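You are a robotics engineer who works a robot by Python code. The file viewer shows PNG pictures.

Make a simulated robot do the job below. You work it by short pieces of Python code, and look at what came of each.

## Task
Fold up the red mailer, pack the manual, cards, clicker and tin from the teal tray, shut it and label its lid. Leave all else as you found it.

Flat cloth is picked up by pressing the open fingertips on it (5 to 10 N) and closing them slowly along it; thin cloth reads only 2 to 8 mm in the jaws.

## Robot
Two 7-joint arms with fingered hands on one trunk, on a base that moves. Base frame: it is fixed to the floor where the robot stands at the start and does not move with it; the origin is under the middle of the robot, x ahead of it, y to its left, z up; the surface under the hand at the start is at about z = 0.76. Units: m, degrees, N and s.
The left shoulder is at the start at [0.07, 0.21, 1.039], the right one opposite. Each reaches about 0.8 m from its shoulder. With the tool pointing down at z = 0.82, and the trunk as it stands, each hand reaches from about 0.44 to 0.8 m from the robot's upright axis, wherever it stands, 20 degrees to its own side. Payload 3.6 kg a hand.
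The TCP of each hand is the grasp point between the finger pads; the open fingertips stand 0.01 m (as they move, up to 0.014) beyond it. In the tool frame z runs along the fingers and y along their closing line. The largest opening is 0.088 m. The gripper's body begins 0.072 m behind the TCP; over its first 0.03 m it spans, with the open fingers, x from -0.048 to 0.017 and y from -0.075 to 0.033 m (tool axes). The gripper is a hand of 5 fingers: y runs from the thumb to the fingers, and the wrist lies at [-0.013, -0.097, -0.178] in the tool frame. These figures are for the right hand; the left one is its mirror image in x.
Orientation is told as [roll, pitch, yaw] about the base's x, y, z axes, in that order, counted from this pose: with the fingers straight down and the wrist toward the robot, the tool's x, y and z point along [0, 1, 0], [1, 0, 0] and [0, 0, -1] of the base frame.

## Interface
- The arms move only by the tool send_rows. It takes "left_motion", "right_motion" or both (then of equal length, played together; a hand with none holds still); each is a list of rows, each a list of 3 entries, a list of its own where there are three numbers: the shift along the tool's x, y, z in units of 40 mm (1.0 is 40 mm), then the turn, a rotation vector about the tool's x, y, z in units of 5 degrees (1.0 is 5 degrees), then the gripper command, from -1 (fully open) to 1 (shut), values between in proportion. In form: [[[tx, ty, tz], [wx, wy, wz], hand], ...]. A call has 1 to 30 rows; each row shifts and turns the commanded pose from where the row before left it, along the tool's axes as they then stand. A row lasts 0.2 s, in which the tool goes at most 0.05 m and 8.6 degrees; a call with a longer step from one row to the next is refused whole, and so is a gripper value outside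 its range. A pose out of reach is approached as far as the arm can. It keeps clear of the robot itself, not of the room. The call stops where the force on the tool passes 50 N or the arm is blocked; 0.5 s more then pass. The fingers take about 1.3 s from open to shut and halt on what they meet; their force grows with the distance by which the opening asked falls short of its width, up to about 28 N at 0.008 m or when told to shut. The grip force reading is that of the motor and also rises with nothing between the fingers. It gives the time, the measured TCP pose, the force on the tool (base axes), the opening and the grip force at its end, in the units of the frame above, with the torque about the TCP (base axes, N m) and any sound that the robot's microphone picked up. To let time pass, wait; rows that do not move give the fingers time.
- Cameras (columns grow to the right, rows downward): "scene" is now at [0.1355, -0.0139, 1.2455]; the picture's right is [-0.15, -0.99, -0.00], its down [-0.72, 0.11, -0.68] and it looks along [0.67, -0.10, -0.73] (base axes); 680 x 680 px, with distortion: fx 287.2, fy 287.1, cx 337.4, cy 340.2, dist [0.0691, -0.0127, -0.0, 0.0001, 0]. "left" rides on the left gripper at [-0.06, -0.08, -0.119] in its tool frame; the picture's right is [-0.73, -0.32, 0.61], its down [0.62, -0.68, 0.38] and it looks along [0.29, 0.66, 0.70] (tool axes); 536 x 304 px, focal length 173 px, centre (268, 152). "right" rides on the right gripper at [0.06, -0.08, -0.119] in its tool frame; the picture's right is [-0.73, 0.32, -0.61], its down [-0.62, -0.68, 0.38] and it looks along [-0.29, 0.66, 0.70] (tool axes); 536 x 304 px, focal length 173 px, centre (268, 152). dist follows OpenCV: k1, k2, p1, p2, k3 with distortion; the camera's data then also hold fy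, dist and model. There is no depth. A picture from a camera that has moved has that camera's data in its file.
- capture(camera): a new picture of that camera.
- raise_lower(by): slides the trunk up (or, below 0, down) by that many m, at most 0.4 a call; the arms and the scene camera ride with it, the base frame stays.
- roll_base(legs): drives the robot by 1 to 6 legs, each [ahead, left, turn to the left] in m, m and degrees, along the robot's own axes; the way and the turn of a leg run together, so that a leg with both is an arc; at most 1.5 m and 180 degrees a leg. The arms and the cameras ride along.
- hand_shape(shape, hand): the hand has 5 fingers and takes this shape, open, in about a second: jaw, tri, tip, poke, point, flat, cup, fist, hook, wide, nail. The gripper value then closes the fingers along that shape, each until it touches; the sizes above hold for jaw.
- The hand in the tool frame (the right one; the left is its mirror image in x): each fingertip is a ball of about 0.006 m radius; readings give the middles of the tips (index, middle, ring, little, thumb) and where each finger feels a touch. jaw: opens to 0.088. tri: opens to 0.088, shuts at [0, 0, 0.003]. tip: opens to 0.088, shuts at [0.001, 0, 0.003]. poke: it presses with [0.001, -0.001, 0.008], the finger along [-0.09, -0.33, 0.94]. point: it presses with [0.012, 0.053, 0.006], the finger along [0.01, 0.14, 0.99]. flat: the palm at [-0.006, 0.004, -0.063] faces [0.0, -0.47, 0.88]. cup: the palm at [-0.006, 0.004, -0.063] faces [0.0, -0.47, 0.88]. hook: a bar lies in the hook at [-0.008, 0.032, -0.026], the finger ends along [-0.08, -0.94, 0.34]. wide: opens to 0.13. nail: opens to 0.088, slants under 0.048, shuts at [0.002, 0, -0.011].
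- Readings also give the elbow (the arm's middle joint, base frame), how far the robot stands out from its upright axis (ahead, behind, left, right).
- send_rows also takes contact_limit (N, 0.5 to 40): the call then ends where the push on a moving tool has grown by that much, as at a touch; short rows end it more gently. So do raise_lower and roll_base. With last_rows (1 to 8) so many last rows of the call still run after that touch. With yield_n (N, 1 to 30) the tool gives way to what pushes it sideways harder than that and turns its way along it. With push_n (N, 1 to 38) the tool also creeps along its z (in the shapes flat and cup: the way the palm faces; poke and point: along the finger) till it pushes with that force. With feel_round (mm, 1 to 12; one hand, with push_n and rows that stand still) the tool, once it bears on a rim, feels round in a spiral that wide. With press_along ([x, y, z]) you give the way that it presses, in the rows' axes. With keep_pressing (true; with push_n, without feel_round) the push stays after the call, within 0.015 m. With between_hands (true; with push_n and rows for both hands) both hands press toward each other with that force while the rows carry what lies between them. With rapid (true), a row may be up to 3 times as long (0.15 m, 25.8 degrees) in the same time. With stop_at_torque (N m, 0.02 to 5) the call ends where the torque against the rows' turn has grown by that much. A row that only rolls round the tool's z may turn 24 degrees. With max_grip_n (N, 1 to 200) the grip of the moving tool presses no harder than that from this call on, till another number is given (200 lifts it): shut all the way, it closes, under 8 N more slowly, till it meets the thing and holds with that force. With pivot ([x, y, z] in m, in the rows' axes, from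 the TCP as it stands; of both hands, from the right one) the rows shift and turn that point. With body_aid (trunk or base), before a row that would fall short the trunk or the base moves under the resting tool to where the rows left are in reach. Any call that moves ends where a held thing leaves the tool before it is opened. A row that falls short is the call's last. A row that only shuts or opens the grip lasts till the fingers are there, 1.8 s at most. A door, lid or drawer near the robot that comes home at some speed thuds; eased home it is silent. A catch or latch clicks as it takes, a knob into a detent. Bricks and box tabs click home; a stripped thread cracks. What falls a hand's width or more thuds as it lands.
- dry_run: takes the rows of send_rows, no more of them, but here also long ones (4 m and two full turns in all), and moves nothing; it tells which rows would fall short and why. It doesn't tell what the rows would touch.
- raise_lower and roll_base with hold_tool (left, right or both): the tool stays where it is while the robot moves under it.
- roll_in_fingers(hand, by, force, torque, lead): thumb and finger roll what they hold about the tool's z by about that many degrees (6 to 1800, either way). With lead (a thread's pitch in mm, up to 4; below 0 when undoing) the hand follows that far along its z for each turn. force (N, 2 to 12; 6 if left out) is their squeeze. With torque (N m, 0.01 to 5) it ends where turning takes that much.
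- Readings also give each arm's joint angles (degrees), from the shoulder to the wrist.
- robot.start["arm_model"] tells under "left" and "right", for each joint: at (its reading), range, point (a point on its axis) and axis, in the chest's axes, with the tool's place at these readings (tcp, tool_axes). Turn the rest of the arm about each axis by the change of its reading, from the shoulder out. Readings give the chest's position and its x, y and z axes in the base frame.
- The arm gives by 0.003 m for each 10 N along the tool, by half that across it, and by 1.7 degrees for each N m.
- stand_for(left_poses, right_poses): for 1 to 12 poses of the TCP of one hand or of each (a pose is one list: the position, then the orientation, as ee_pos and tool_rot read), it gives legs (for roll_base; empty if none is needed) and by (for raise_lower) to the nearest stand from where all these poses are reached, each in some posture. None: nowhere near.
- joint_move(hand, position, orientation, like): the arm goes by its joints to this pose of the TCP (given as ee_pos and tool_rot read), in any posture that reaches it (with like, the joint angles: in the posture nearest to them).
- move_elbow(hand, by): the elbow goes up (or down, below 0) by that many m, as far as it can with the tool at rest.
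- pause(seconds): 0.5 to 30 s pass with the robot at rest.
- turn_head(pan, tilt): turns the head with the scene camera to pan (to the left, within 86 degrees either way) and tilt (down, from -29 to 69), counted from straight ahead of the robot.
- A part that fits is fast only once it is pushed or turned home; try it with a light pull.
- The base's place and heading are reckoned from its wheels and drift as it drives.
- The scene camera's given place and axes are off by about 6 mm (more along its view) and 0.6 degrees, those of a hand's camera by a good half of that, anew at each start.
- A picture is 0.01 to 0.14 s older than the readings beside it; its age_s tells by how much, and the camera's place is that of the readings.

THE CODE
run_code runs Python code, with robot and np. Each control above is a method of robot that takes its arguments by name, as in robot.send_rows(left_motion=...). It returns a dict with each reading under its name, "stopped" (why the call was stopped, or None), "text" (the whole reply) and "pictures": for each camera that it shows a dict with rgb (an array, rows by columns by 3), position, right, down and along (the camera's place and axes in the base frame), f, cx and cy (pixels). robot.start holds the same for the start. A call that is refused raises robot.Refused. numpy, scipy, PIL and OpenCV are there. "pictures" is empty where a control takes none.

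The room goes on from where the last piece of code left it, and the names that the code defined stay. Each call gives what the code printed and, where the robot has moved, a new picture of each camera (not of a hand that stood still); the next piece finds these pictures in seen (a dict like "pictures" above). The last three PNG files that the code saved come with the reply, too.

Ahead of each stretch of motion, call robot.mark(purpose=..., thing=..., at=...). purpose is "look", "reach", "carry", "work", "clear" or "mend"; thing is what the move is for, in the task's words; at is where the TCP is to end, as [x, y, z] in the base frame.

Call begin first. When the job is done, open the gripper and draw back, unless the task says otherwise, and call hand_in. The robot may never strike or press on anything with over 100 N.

Request:
begin()

```text
The code runs in /workdir/runs/start0.
t: 0.0
left_ee_pos: [0.4841, 0.0942, 0.9229]
left_tool_rot: [0.1, 0.1, 0.1]
left_force: [0.0, -0.2, 0.0]
left_torque: [-0.02, -0.01, 0.05]
left_width: 0.0876
left_grasp_force: 0.1
left_shape: jaw
left_fingertips: [[-0.0044, 0.049, 0.0021], [0.0088, 0.0501, 0.004], [0.0223, 0.0507, 0.0013], [0.0359, 0.048, -0.0157], [-0.0002, -0.0499, 0.0012]]
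left_joint angles: [108.8, 40.8, -98.4, 122.8, 67.1, -80.9, 84.9]
left_elbow: [0.311, 0.3871, 1.1143]
right_ee_pos: [0.4434, -0.3431, 0.8961]
right_tool_rot: [0.0, 0.1, 0.1]
right_force: [0.3, 0.1, -0.5]
right_torque: [0.01, -0.02, -0.01]
right_width: 0.0875
right_grasp_force: 0.0
right_shape: jaw
right_fingertips: [[0.0052, 0.0489, 0.0024], [-0.0089, 0.0496, 0.0027], [-0.0227, 0.0503, 0.0005], [-0.0359, 0.0479, -0.0166], [-0.0002, -0.0494, 0.0008]]
right_joint angles: [34.7, 88.0, -26.2, 128.7, -110.3, 69.5, -137.2]
right_elbow: [0.1024, -0.517, 1.0374]
trunk travel left (down, up): [-0.575, 0.365]
robot x, y, heading: [-0.0006, 0.002, -0.0]
stands out: [0.549, 0.267, 0.453, 0.584]
chest position: [0.0013, -0.0008, 1.0397]
chest axes: [[1.0, 0.0, -0.0022], [0.0, 1.0, 0.0008], [0.0022, -0.0008, 1.0]]
head pan, tilt: [-8.9, 47.0]
at 0 s; pictures: scene, right, left
```

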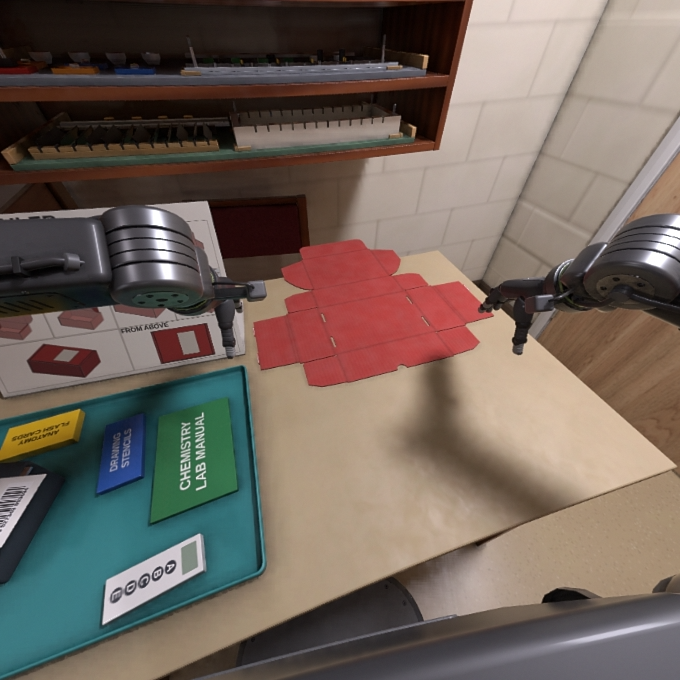

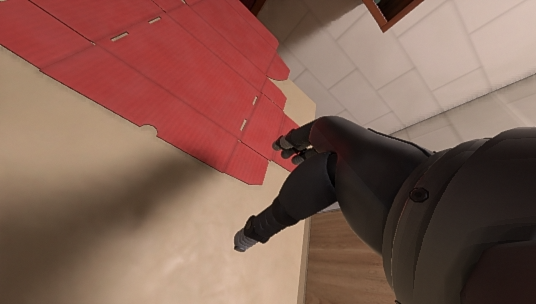

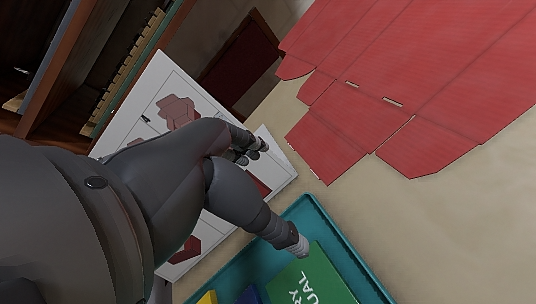

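```python
import numpy as np, cv2, os
from PIL import Image
print(os.getcwd())
S=robot.start
print(S.keys())
for k,v in S['pictures'].items():
    print(k,{a:(b if a!='rgb' else b.shape) for a,b in v.items()})
print(S['arm_model'])
def crop(p,box,name,s=3):
    im=Image.fromarray(p['rgb'] if isinstance(p,dict) else p).crop(box)
    im=im.resize((int(im.width*s),int(im.height*s)),Image.LANCZOS); im.save(name)
sc=S['pictures']['scene']
crop(sc,(230,220,520,410),'a.png',4)
crop(sc,(0,190,280,420),'b.png',4)
crop(sc,(0,350,300,680),'c.png',3)
```

```text
/workdir/runs/start0
dict_keys(['stopped', 'text', 't', 'left_ee_pos', 'left_tool_rot', 'left_force', 'left_torque', 'left_width', 'left_grasp_force', 'left_shape', 'left_fingertips', 'left_joint angles', 'left_elbow', 'right_ee_pos', 'right_tool_rot', 'right_force', 'right_torque', 'right_width', 'right_grasp_force', 'right_shape', 'right_fingertips', 'right_joint angles', 'right_elbow', 'trunk travel left (down, up)', 'robot x, y, heading', 'stands out', 'chest position', 'chest axes', 'head pan, tilt', 'pictures', 'arm_model'])
scene {'position': array([ 0.1355, -0.0139,  1.2455]), 'right': array([-1.543e-01, -9.880e-01, -5.000e-04]), 'down': array([-0.7243,  0.1134, -0.6801]), 'along': array([ 0.6721, -0.1046, -0.7331]), 'f': 287.2, 'cx': 337.4, 'cy': 340.2, 'fy': 287.1, 'dist': array([ 0.0691, -0.0127, -0.    ,  0.0001,  0.    ]), 'model': 'radial', 'age_s': 0.04, 'rgb': (680, 680, 3)}
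right {'position': array([ 0.3634, -0.2824,  1.0157]), 'right': array([ 0.3243, -0.7258,  0.6066]), 'down': array([-0.6811, -0.6241, -0.3827]), 'along': array([ 0.6564, -0.2891, -0.6968]), 'f': 173.0, 'cx': 268.0, 'cy': 152.0, 'age_s': 0.028, 'rgb': (304, 536, 3)}
left {'position': array([0.4059, 0.0348, 1.0411]), 'right': array([-0.323 , -0.7254, -0.6079]), 'down': array([-0.6832,  0.6231, -0.3807]), 'along': array([ 0.655 ,  0.2923, -0.6968]), 'f': 173.0, 'cx': 268.0, 'cy': 152.0, 'age_s': 0.038, 'rgb': (304, 536, 3)}
{'left': {'at': [108.84, 40.83, -98.41, 122.76, 67.14, -80.91, 84.89], 'range': [[-66.0, 170.0], [-23.0, 147.0], [-147.0, 147.0], [2.0, 144.0], [-164.0, 164.0], [-81.0, 81.0], [-172.0, 172.0]], 'point': [[0.0677, 0.1432, 0.0002], [0.0677, 0.2112, 0.0001], [0.1335, 0.2713, 0.0227], [0.3064, 0.39, 0.0775], [0.3499, 0.3026, 0.078], [0.383, 0.1078, 0.0637], [0.4162, 0.1079, 0.0199]], 'axis': [[0.0, -1.0, 0.0008], [-0.325, 0.0008, 0.9457], [-0.7156, -0.654, -0.2454], [0.2311, 0.1099, -0.9667], [-0.1671, 0.9833, 0.0719], [-0.7935, -0.0909, -0.6018], [-0.6043, -0.0003, 0.7968]], 'slides': [False, False, False, False, False, False, False], 'tcp': [0.4804, 0.0953, -0.1138], 'tool_axes': [[-0.0017, 1.0, -0.0009], [1.0, 0.0017, 0.0031], [0.0031, -0.0009, -1.0]]}, 'right': {'at': [34.73, 87.99, -26.16, 128.7, -110.34, 69.51, -137.22], 'range': [[-66.0, 170.0], [-23.0, 147.0], [-147.0, 147.0], [2.0, 144.0], [-164.0, 164.0], [-81.0, 81.0], [-172.0, 172.0]], 'point': [[0.0677, -0.1415, 0.0004], [0.0677, -0.2094, 0.0005], [0.0695, -0.3014, -0.0021], [0.1026, -0.5156, -0.0037], [0.1917, -0.4786, 0.0111], [0.342, -0.3525, 0.0379], [0.3753, -0.3525, -0.0059]], 'axis': [[0.0, -1.0, 0.0008], [-0.8206, -0.0005, -0.5715], [0.02, -0.9994, -0.028], [-0.1509, -0.0307, 0.9881], [0.7588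, 0.637, 0.1357], [-0.5417, 0.7329, -0.4117], [0.6045, -0.0008, -0.7966]], 'slides': [False, False, False, False, False, False, False], 'tcp': [0.4395, -0.3401, -0.1396], 'tool_axes': [[-0.0008, 1.0, -0.0016], [1.0, 0.0008, 0.0033], [0.0033, -0.0016, -1.0]]}}
at 0 s; pictures: a.png, b.png, c.png
```

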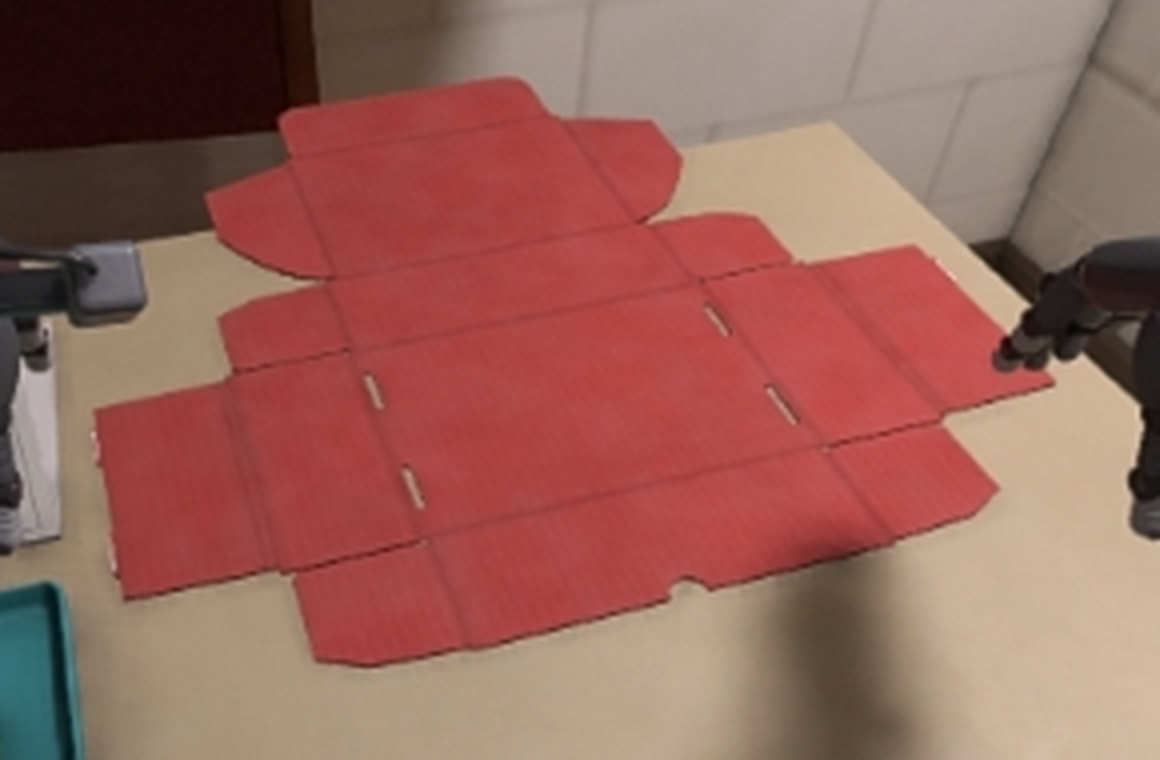

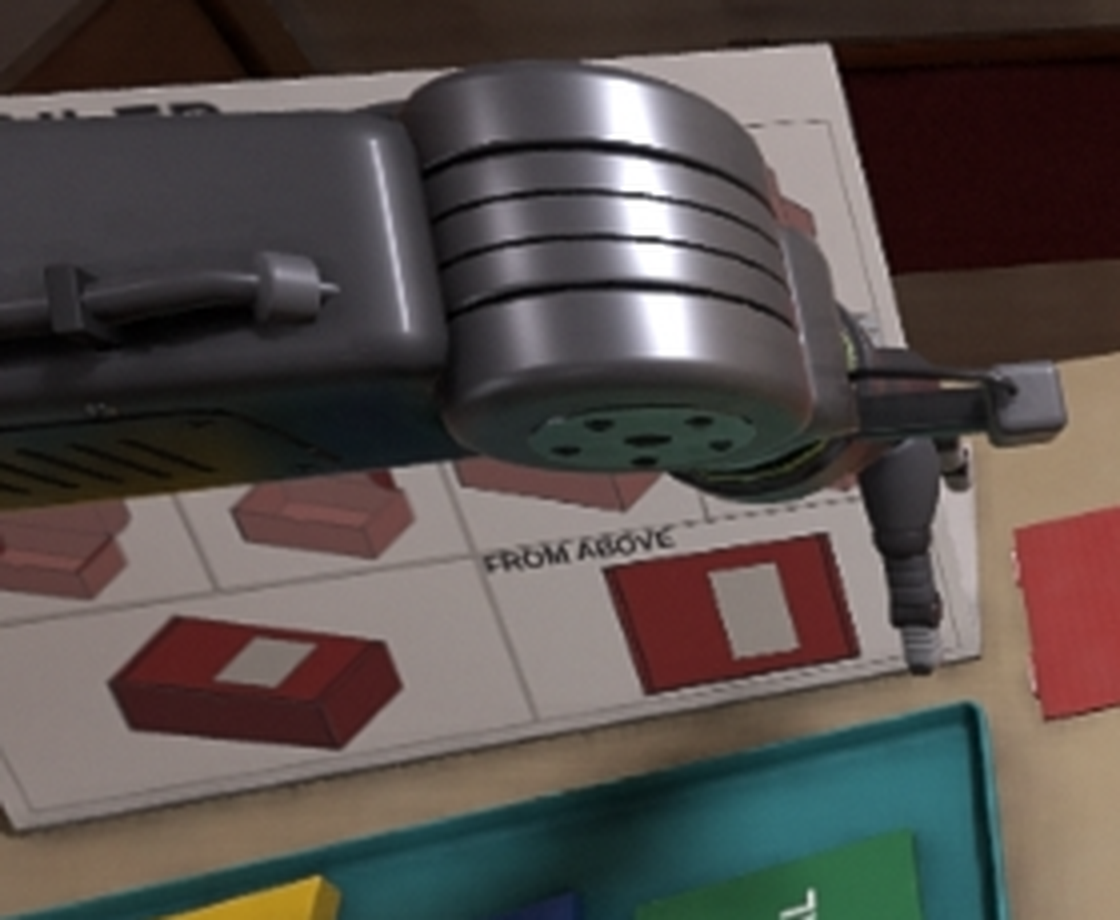

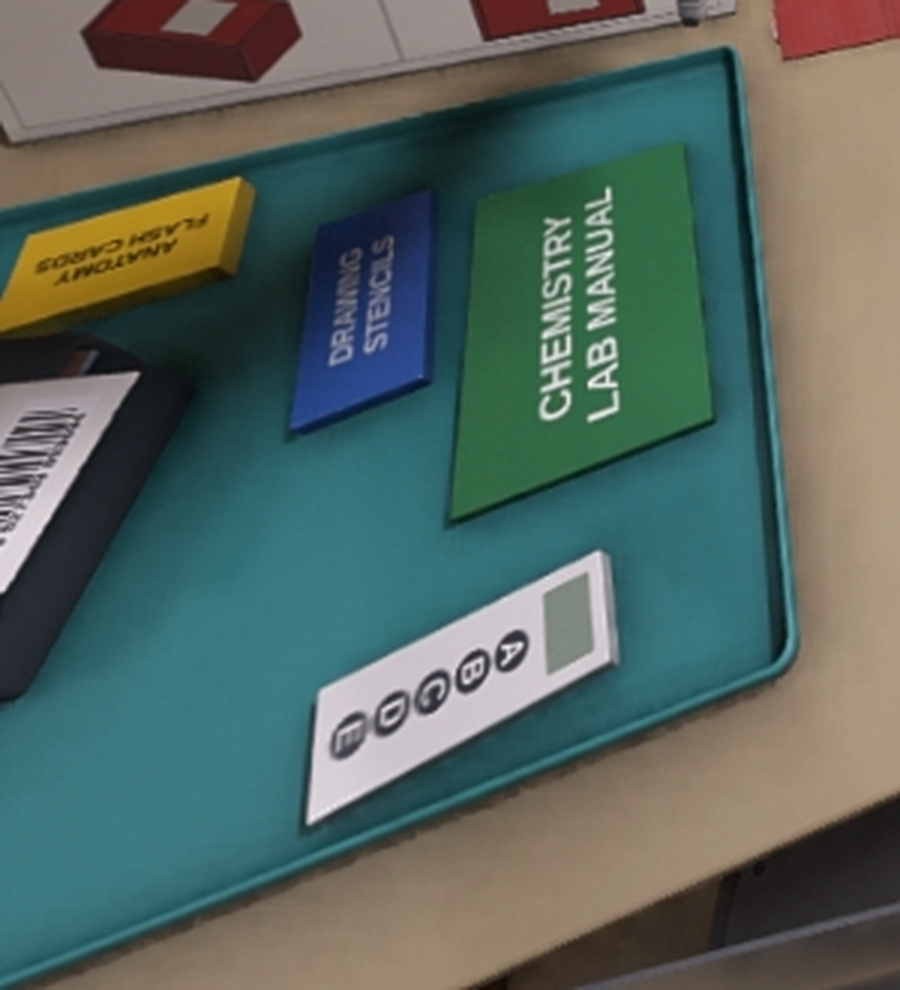

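```python
from scipy.spatial.transform import Rotation as Rot
def Kd(p):
    K=np.array([[p['f'],0,p['cx']],[0,p.get('fy',p['f']),p['cy']],[0,0,1.]])
    d=np.array(p.get('dist',np.zeros(5)),float)
    return K,d
def Rc(p): return np.array([p['right'],p['down'],p['along']],float)
def ray(p,uv):
    K,d=Kd(p)
    n=cv2.undistortPointsIter(np.array(uv,float).reshape(-1,1,2),K,d,None,None,(3,50,1e-9)).reshape(-1,2) if hasattr(cv2,'undistortPointsIter') else cv2.undistortPoints(np.array(uv,float).reshape(-1,1,2),K,d).reshape(-1,2)
    v=np.c_[n,np.ones(len(n))]@Rc(p)
    return v/np.linalg.norm(v,axis=1,keepdims=True)
def onz(p,uv,z=0.76):
    v=ray(p,uv); o=np.array(p['position'],float)
    return o+v*((z-o[2])/v[:,2:3])
def proj(p,P):
    P=np.array(P,float).reshape(-1,3)
    c=(P-np.array(p['position']))@Rc(p).T
    x=c[:,0]/c[:,2]; y=c[:,1]/c[:,2]
    K,d=Kd(p); r2=x*x+y*y
    k=1+d[0]*r2+d[1]*r2*r2+d[4]*r2**3
    xd=x*k+2*d[2]*x*y+d[3]*(r2+2*x*x); yd=y*k+d[2]*(r2+2*y*y)+2*d[3]*x*y
    uv=np.c_[K[0,0]*xd+K[0,2],K[1,1]*yd+K[1,2]]
    uv[(c[:,2]<=0.005)|(r2>3.5)]=-1e4
    return uv
def ortho(p,xr,yr,z=0.76,res=0.0007,name=None,grid=0.05):
    xs=np.arange(xr[1],xr[0],-res); ys=np.arange(yr[1],yr[0],-res)
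    X,Y=np.meshgrid(xs,ys,indexing='ij')
    uv=proj(p,np.c_[X.ravel(),Y.ravel(),np.full(X.size,z)]).astype(np.float32)
    im=cv2.remap(p['rgb'],uv[:,0].reshape(X.shape),uv[:,1].reshape(X.shape),cv2.INTER_CUBIC)
    if grid:
        for x in np.arange(np.ceil(xr[0]/grid)*grid,xr[1],grid):
            r=int(round((xr[1]-x)/res))
            cv2.putText(im,'%.2f'%x,(2,r+4),0,0.4,(255,255,0),1)
            for y in np.arange(np.ceil(yr[0]/grid)*grid,yr[1],grid):
                c=int(round((yr[1]-y)/res)); cv2.drawMarker(im,(c,r),(0,255,255),cv2.MARKER_CROSS,6,1)
        for y in np.arange(np.ceil(yr[0]/grid)*grid,yr[1],grid):
            c=int(round((yr[1]-y)/res)); cv2.putText(im,'%.2f'%y,(c-16,12),0,0.4,(255,255,0),1)
    if name: Image.fromarray(im).save(name)
    return im
sc0=sc
ortho(sc0,(0.15,0.95),(-0.55,0.25),0.76,0.0008,'a.png')
robot.mark(purpose='look',thing='teal tray and instruction board',at=[0.484,0.094,0.923])
r=robot.turn_head(pan=35,tilt=45)
print(r['text'])
```

```text
t: 1.5
left_ee_pos: [0.4841, 0.0946, 0.9227]
left_tool_rot: [0.2, 0.1, 0.1]
left_force: [-0.2, 1.0, -0.4]
left_torque: [0.0, -0.02, 0.02]
left_width: 0.0876
left_grasp_force: 0.0
left_shape: jaw
left_fingertips: [[-0.0044, 0.049, 0.0021], [0.0088, 0.0501, 0.004], [0.0223, 0.0507, 0.0013], [0.0359, 0.048, -0.0157], [-0.0002, -0.0499, 0.0012]]
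left_joint angles: [108.8, 40.9, -98.4, 122.7, 67.2, -80.9, 84.8]
left_elbow: [0.311, 0.3871, 1.1143]
right_ee_pos: [0.4435, -0.3435, 0.8963]
right_tool_rot: [0.0, 0.1, 0.1]
right_force: [0.1, 0.2, 0.0]
right_torque: [-0.01, 0.01, 0.04]
right_width: 0.0875
right_grasp_force: 0.1
right_shape: jaw
right_fingertips: [[0.0052, 0.0489, 0.0024], [-0.0089, 0.0496, 0.0027], [-0.0227, 0.0503, 0.0005], [-0.0359, 0.0479, -0.0166], [-0.0002, -0.0494, 0.0008]]
right_joint angles: [34.7, 88.0, -26.1, 128.6, -110.2, 69.5, -137.4]
right_elbow: [0.1024, -0.517, 1.0374]
trunk travel left (down, up): [-0.575, 0.365]
robot x, y, heading: [-0.0006, 0.002, -0.0]
stands out: [0.549, 0.267, 0.453, 0.584]
chest position: [0.0013, -0.0007, 1.0397]
chest axes: [[1.0, 0.0, -0.0022], [0.0, 1.0, 0.0008], [0.0022, -0.0008, 1.0]]
head pan, tilt: [34.9, 44.9]
at 2 s; pictures: scene, a.png
```

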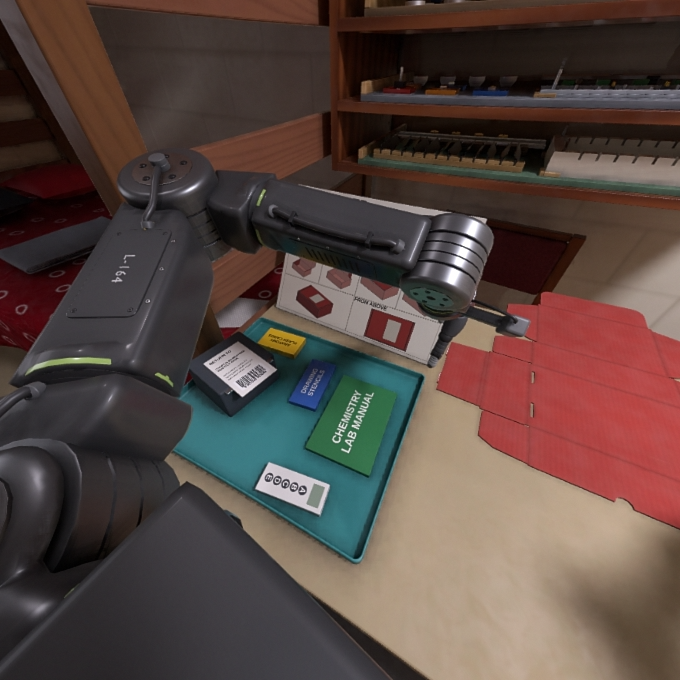

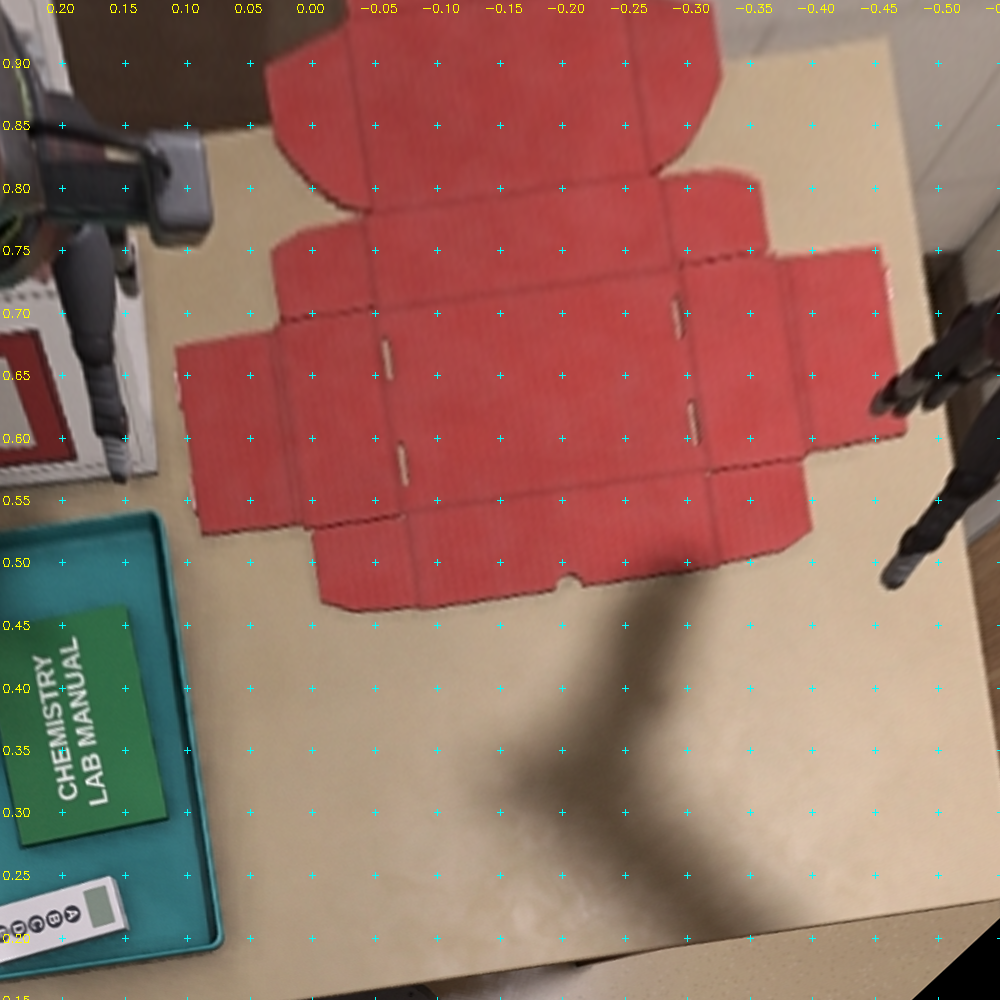

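```python
sc1=seen['scene']
print({a:b for a,b in sc1.items() if a!='rgb'})
crop(sc1,(160,290,440,570),'a.png',4)
ortho(sc1,(0.1,0.7),(0.0,0.65),0.765,0.0006,'b.png')
crop(S['pictures']['left'],(80,40,320,290),'c.png',4)
```

```text
{'position': array([0.1229, 0.048 , 1.2487]), 'right': array([ 0.5728, -0.8197, -0.0019]), 'down': array([-0.5803, -0.4039, -0.7072]), 'along': array([ 0.5789,  0.4062, -0.707 ]), 'f': 287.2, 'cx': 337.4, 'cy': 340.2, 'fy': 287.1, 'dist': array([ 0.0691, -0.0127, -0.    ,  0.0001,  0.    ]), 'model': 'radial', 'age_s': 0.045}
at 2 s; pictures: a.png, b.png, c.png
```

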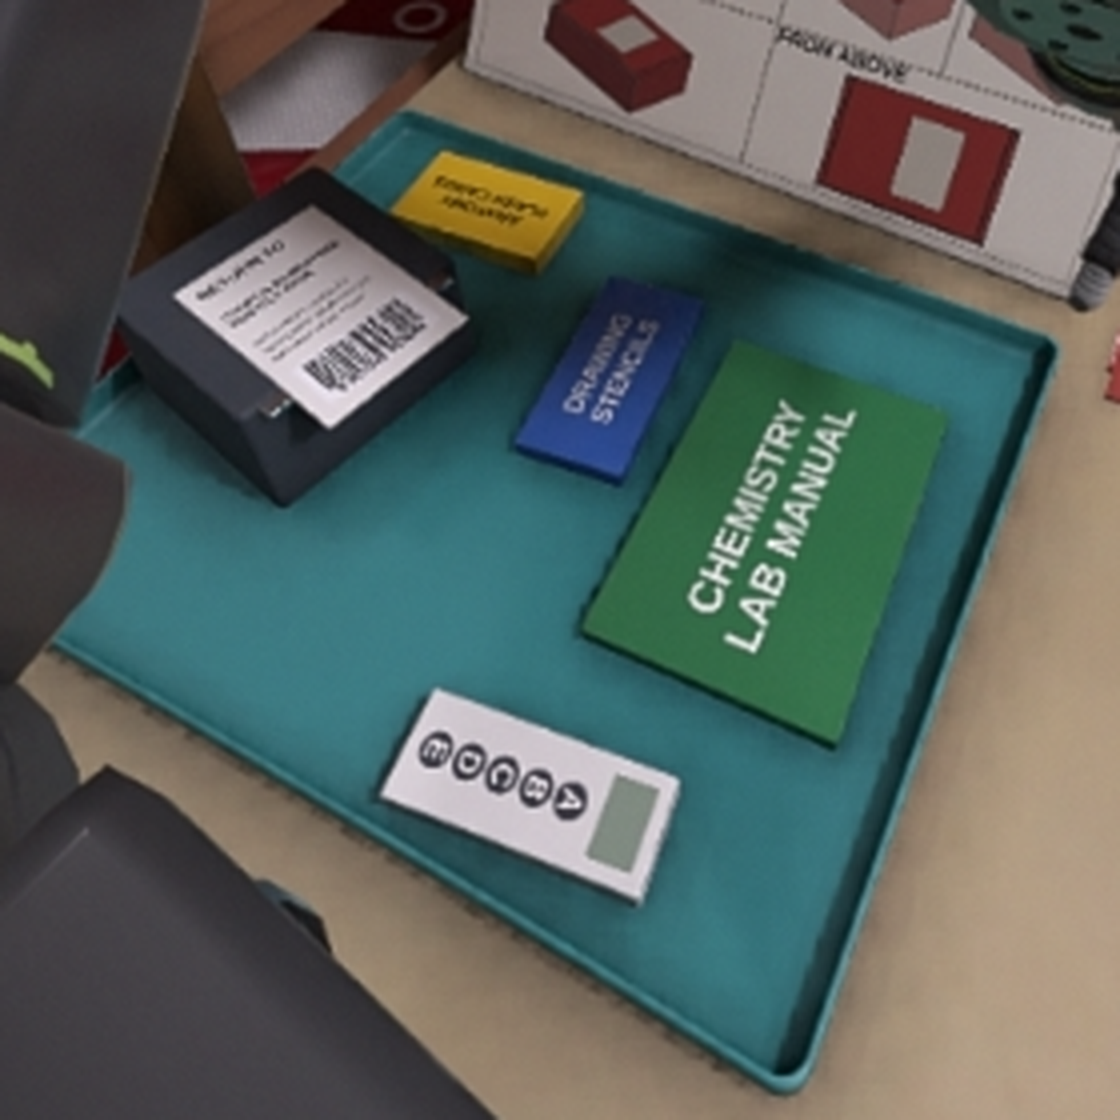

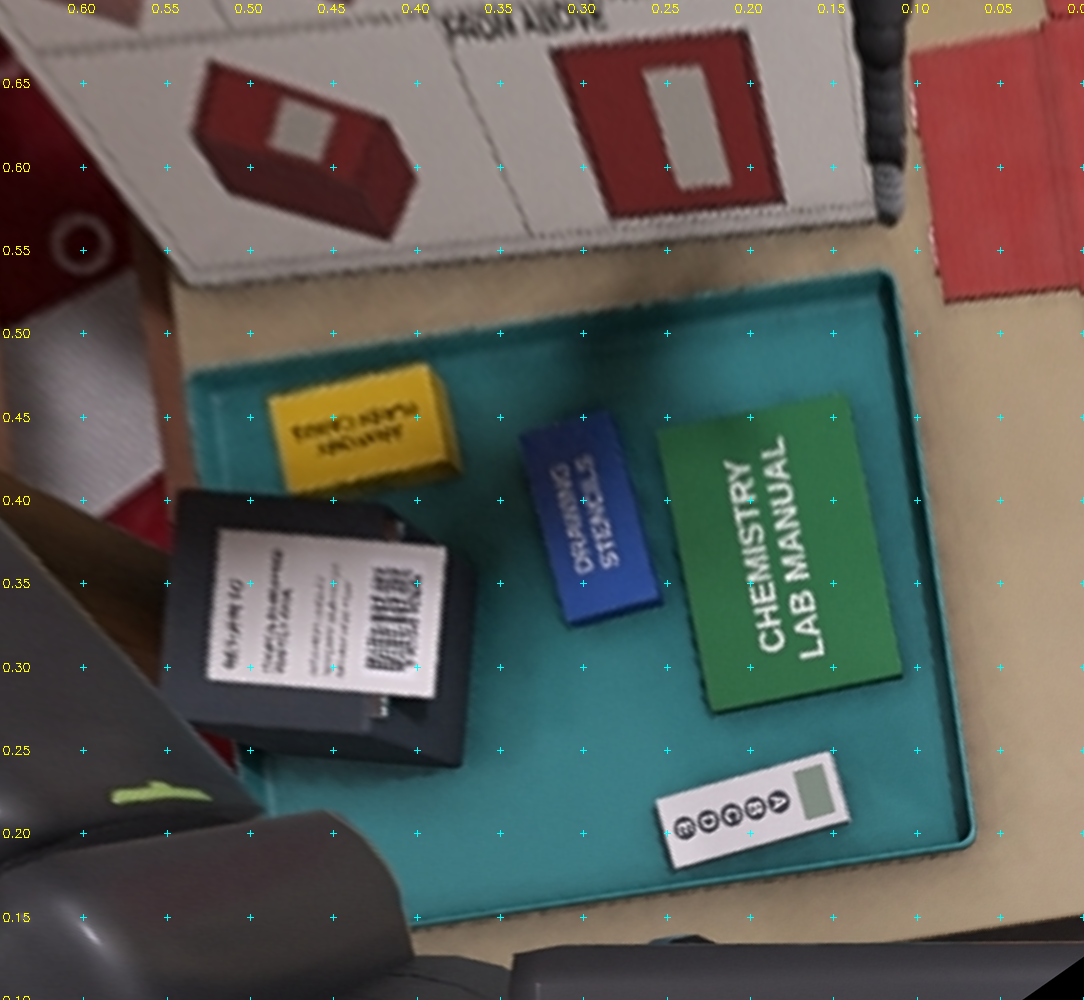

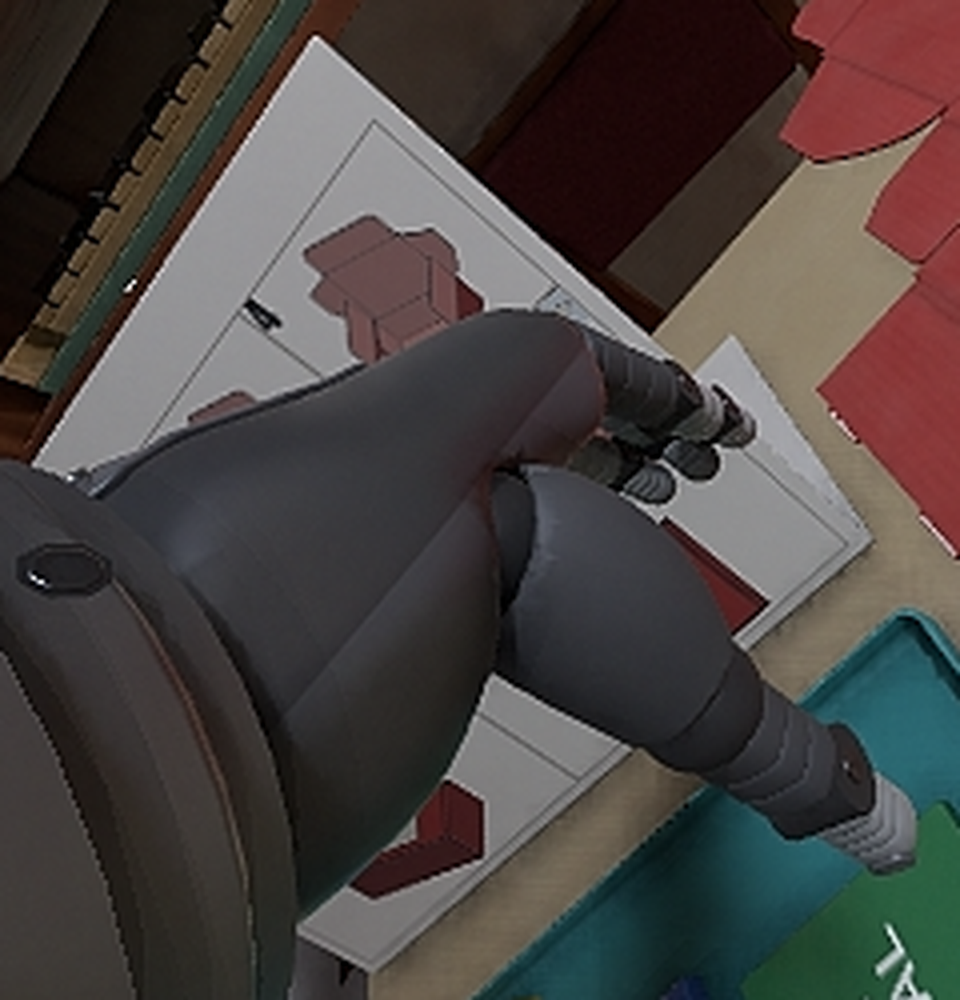

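```python
L0=S['pictures']['left']; R0=S['pictures']['right']
ortho(L0,(0.42,1.08),(-0.52,0.16),0.763,0.0007,'a.png')
ortho(R0,(0.42,1.08),(-0.52,0.16),0.763,0.0007,'b.png')
ortho(sc0,(0.42,1.08),(-0.52,0.16),0.763,0.0007,'c.png')
```

```text
at 2 s; pictures: a.png, b.png, c.png
```

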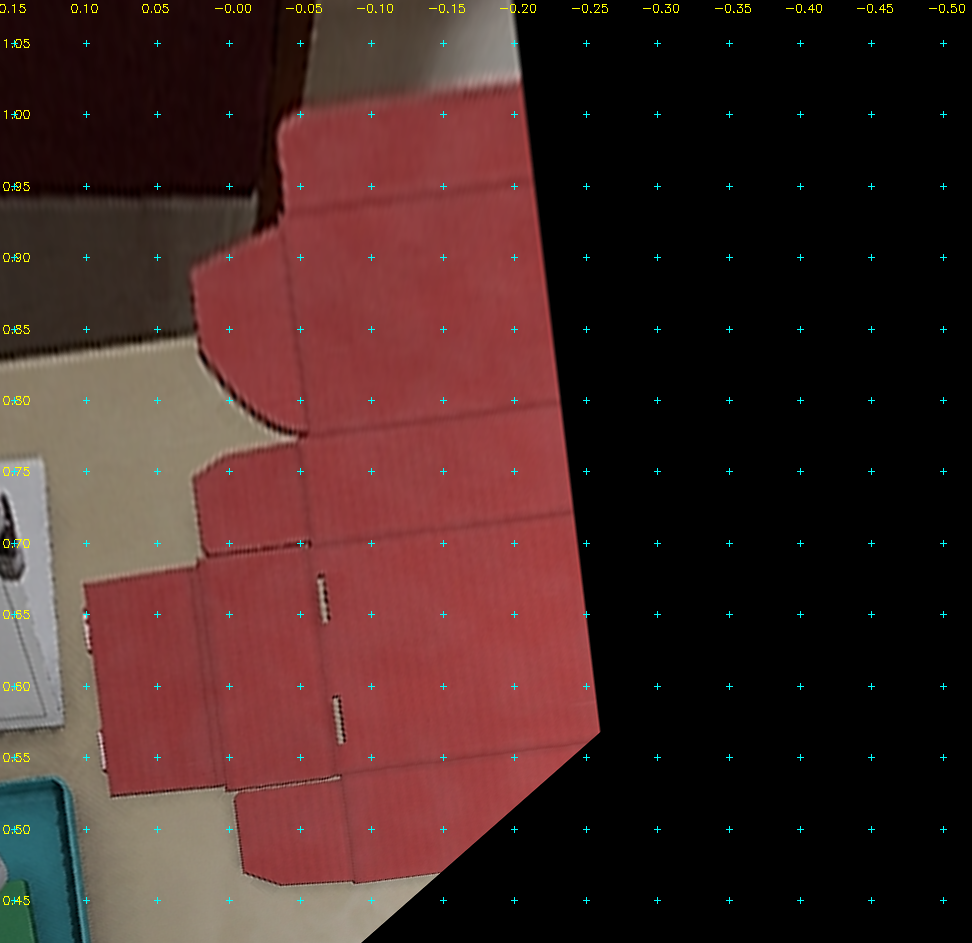

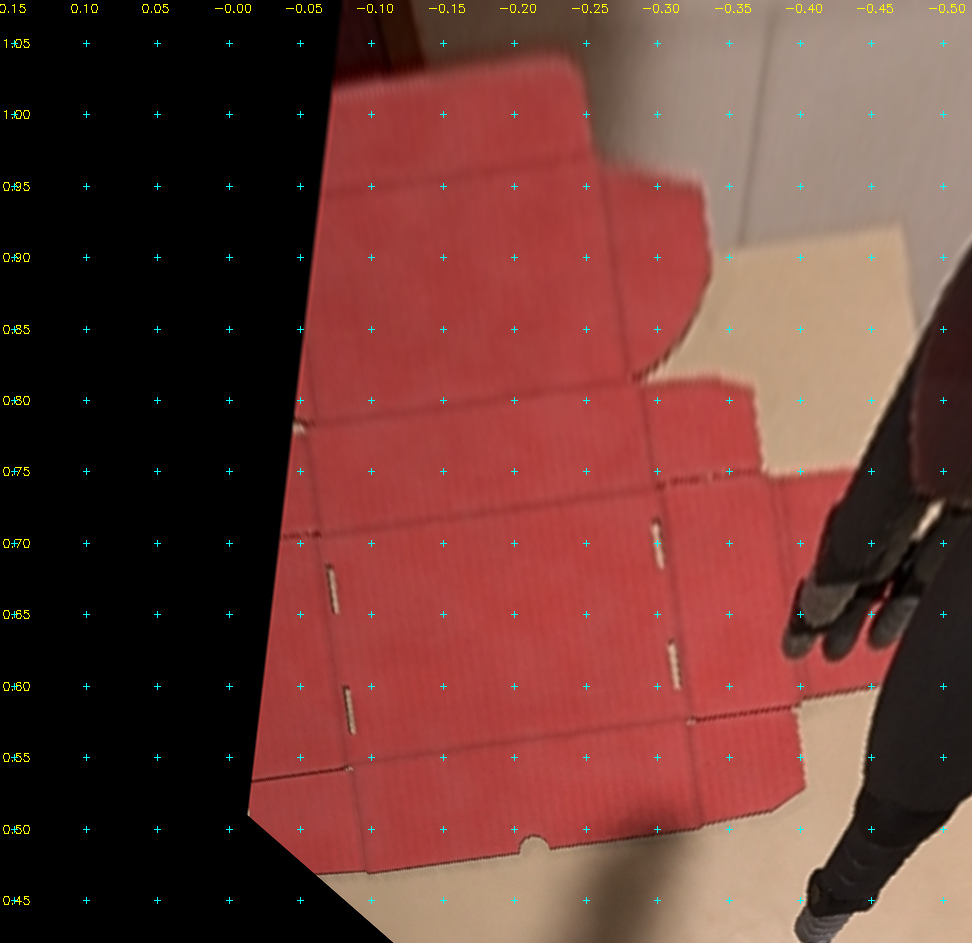

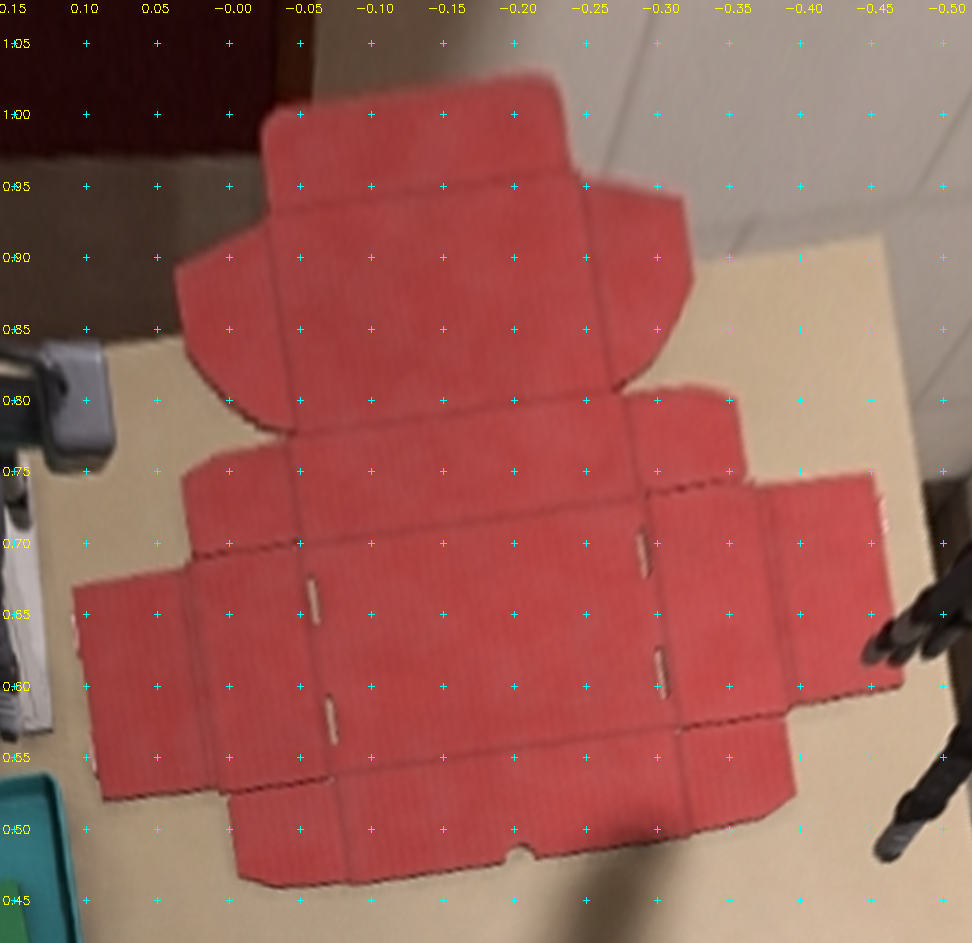

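```python
robot.mark(purpose='look',thing='room beside the table',at=[0.443,-0.343,0.896])
r=robot.turn_head(pan=-62,tilt=62)
sc2=r['pictures'].get('scene') or robot.capture(camera='scene')['pictures']['scene']
ortho(sc2,(-0.6,1.0),(-1.5,0.3),0.0,0.002,'a.png',grid=0.2)
```

```text
at 4 s; pictures: scene, a.png
```

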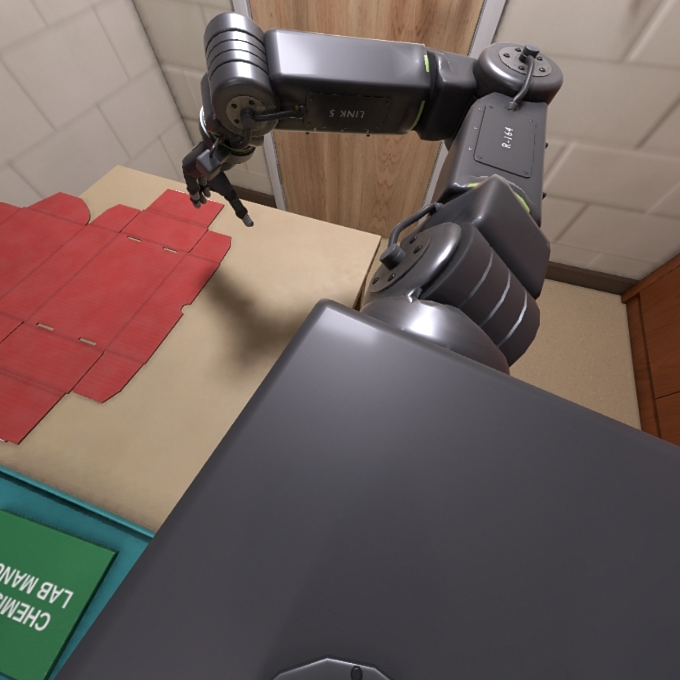

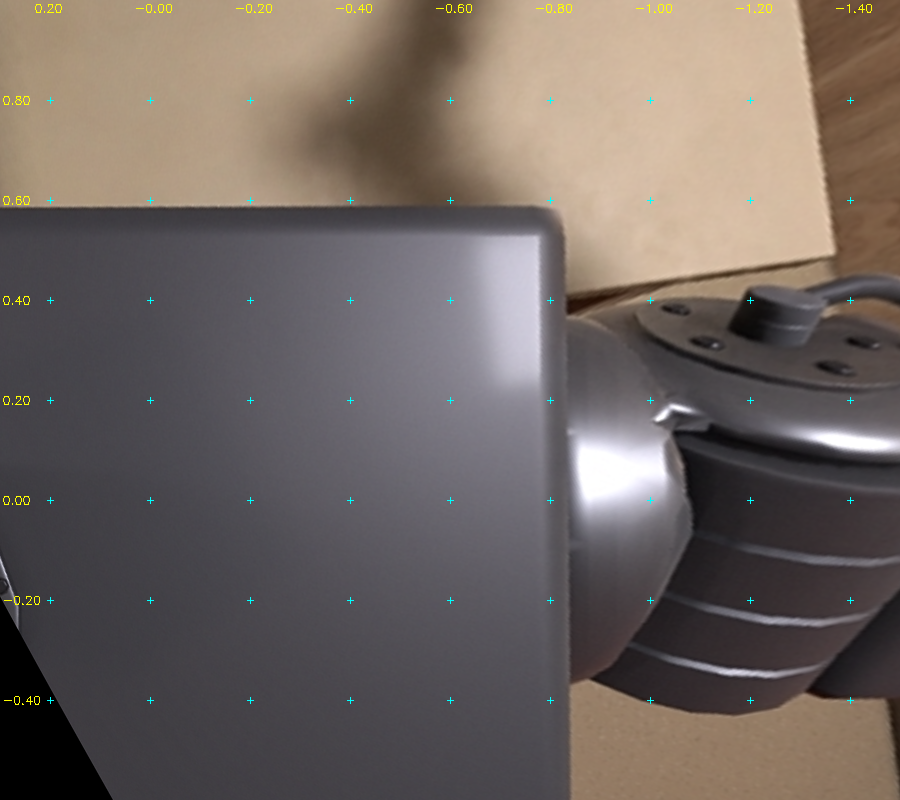

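```python
from scipy.optimize import least_squares
from scipy.interpolate import PchipInterpolator
from scipy.spatial.transform import Slerp, RotationSpline
R00=np.array([[0,1,0],[1,0,0],[0,0,-1.]])
def rpy2R(a): return Rot.from_euler('xyz',a,degrees=True).as_matrix()@R00
def R2rpy(R): return Rot.from_matrix(R@R00.T).as_euler('xyz',degrees=True)
def rot(ax,deg): 
    ax=np.array(ax,float); return Rot.from_rotvec(ax/np.linalg.norm(ax)*np.radians(deg)).as_matrix()
AM=S['arm_model']
def fk(h,q,full=False):
    m=AM[h]; R=np.eye(3); t=np.zeros(3); pts=[]
    for i in range(7):
        p=np.array(m['point'][i]); a=np.array(m['axis'][i])
        pts.append(R@p+t)
        Ri=rot(a,q[i]-m['at'][i])
        t=R@(p-Ri@p)+t; R=R@Ri
    P=R@np.array(m['tcp'])+t; T=R@np.array(m['tool_axes']).T
    return (P,T,np.array(pts)) if full else (P,T)
def ik(h,P,T,q0,w=0.0005):
    rg=np.array(AM[h]['range']); lo=rg[:,0]+1; hi=rg[:,1]-1
    q0=np.clip(q0,lo+.01,hi-.01)
    def f(q):
        p,t=fk(h,q)
        return np.r_[(p-P)*10,Rot.from_matrix(t@T.T).as_rotvec(),w*np.radians(q-q0)*10]
    s=least_squares(f,q0,bounds=(lo,hi),max_nfev=60)
    p,t=fk(h,s.x)
    return s.x,np.linalg.norm(p-P),np.degrees(np.linalg.norm(Rot.from_matrix(t@T.T).as_rotvec()))
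last=r
def ok(h,P,a,dz=0.0,q0=None):
    # P in robot axes (z absolute)
    q0=np.array(AM[h]['at']) if q0 is None else q0
    best=None
    seeds=[q0,np.array([50,40,-40,100,50,-50,90.]) if h=='left' else np.array([50,40,-40,100,-50,50,-90.])]
    for s in seeds:
        q,e,ea=ik(h,np.array(P)-[0,0,1.037+dz],rpy2R(a),s)
        if best is None or e+ea*0.003<best[1]+best[2]*0.003-1e-4: best=(q,e,ea)
    return best
for dz in (0,0.1):
  for P,a in [((0.35,-0.06,0.77),(0,0,0)),((0.45,-0.06,0.77),(0,0,0)),((0.68,-0.06,0.77),(0,0,0)),((0.75,-0.12,0.77),(0,-25,0)),((0.5,-0.12,0.80),(0,0,90)),((0.5,-0.29,0.77),(0,0,90)),((0.6,-0.12,0.80),(0,0,90)),((0.6,-0.12,1.0),(0,-40,40))]:
    q,e,ea=ok('right',P,a,dz)
    print(dz,P,a,np.round(q),round(e,4),round(ea,1),np.round(fk('right',q,True)[2][3]+[0,0,1.037+dz],2))
```

```text
0 (0.35, -0.06, 0.77) (0, 0, 0) [ 108.   20. -129.  143. -137.   80.  -46.] 0.0 0.0 [ 0.35 -0.29  1.11]
0 (0.45, -0.06, 0.77) (0, 0, 0) [  90.   33. -108.  125. -138.   80.  -79.] 0.0 0.0 [ 0.34 -0.35  1.03]
0 (0.68, -0.06, 0.77) (0, 0, 0) [  65.   12.  -60.   63. -148.   71. -136.] 0.0 0.0 [ 0.35 -0.25  0.92]
0 (0.75, -0.12, 0.77) (0, -25, 0) [  71.   21.  -83.   61. -163.   42. -109.] 0.0 0.0 [ 0.35 -0.29  0.94]
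0 (0.5, -0.12, 0.8) (0, 0, 90) [ 122.   38. -146.  116. -110.    9. -171.] 0.0092 23.1 [ 0.29 -0.38  1.15]
0 (0.5, -0.29, 0.77) (0, 0, 90) [ 117.   66. -146.  117. -134.   18. -171.] 0.0194 39.2 [ 0.2  -0.48  1.08]
0 (0.6, -0.12, 0.8) (0, 0, 90) [ 116.   30. -146.   97. -110.    1. -171.] 0.0108 31.1 [ 0.32 -0.35  1.14]
0 (0.6, -0.12, 1.0) (0, -40, 40) [  57.   47.  -39.  108. -116.   43. -171.] 0.0 0.0 [ 0.27 -0.42  0.94]
0.1 (0.35, -0.06, 0.77) (0, 0, 0) [  93.   15. -138.  132. -153.   80.  -41.] 0.0 0.0 [ 0.37 -0.27  1.13]
0.1 (0.45, -0.06, 0.77) (0, 0, 0) [  63.   34.  -97.  115. -158.   80.  -88.] 0.0 0.0 [ 0.31 -0.36  1.01]
0.1 (0.68, -0.06, 0.77) (0, 0, 0) [  58.    7.  -61.   50. -154.   57. -136.] 0.0 0.0 [ 0.34 -0.22  0.99]
0.1 (0.75, -0.12, 0.77) (0, -25, 0) [  79.    7. -135.   41. -163.   26.  -60.] 0.0 0.1 [ 0.36 -0.22  1.06]
0.1 (0.5, -0.12, 0.8) (0, 0, 90) [ 106.   34. -146.  105. -118.    2. -171.] 0.0066 18.3 [ 0.33 -0.37  1.19]
0.1 (0.5, -0.29, 0.77) (0, 0, 90) [  89.   48. -146.   66. -163.  -56. -137.] 0.0094 20.7 [ 0.29 -0.42  1.11]
0.1 (0.6, -0.12, 0.8) (0, 0, 90) [  92.   20. -146.   54. -163.  -49. -116.] 0.002 12.0 [ 0.36 -0.3   1.13]
0.1 (0.6, -0.12, 1.0) (0, -40, 40) [  49.   50.  -47.  107. -121.   28. -171.] 0.0 0.0 [ 0.24 -0.43  1.01]
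at 4 s; pictures: none, as the robot has not moved
```

```python
robot.mark(purpose='reach',thing='red mailer',at=[0.52,-0.545,0.896])
r=robot.roll_base(legs=[[0.015,-0.262,7.7]])
print(r['stopped'],r['robot x, y, heading'],r['left_ee_pos'],r['right_ee_pos'],r['left_tool_rot'])
r=robot.turn_head(pan=8,tilt=50)
last=r
sc3=robot.capture(camera='scene')['pictures']['scene']
print({a:b for a,b in sc3.items() if a!='rgb'})
ortho(sc3,(0.42,1.08),(-0.52,0.16),0.763,0.0007,'a.png')
```

```text
None [0.037, -0.2628, 7.5] [0.5016, -0.1053, 0.9223] [0.519, -0.5423, 0.8981] [0.1, 0.1, 7.7]
{'position': array([ 0.1651, -0.2373,  1.2411]), 'right': array([ 0.2668, -0.9638, -0.0011]), 'down': array([-0.7405, -0.2042, -0.6402]), 'along': array([ 0.6168,  0.1716, -0.7682]), 'f': 287.2, 'cx': 337.4, 'cy': 340.2, 'fy': 287.1, 'dist': array([ 0.0691, -0.0127, -0.    ,  0.0001,  0.    ]), 'model': 'radial', 'age_s': 0.016}
at 8 s; pictures: scene, right, left, a.png
```

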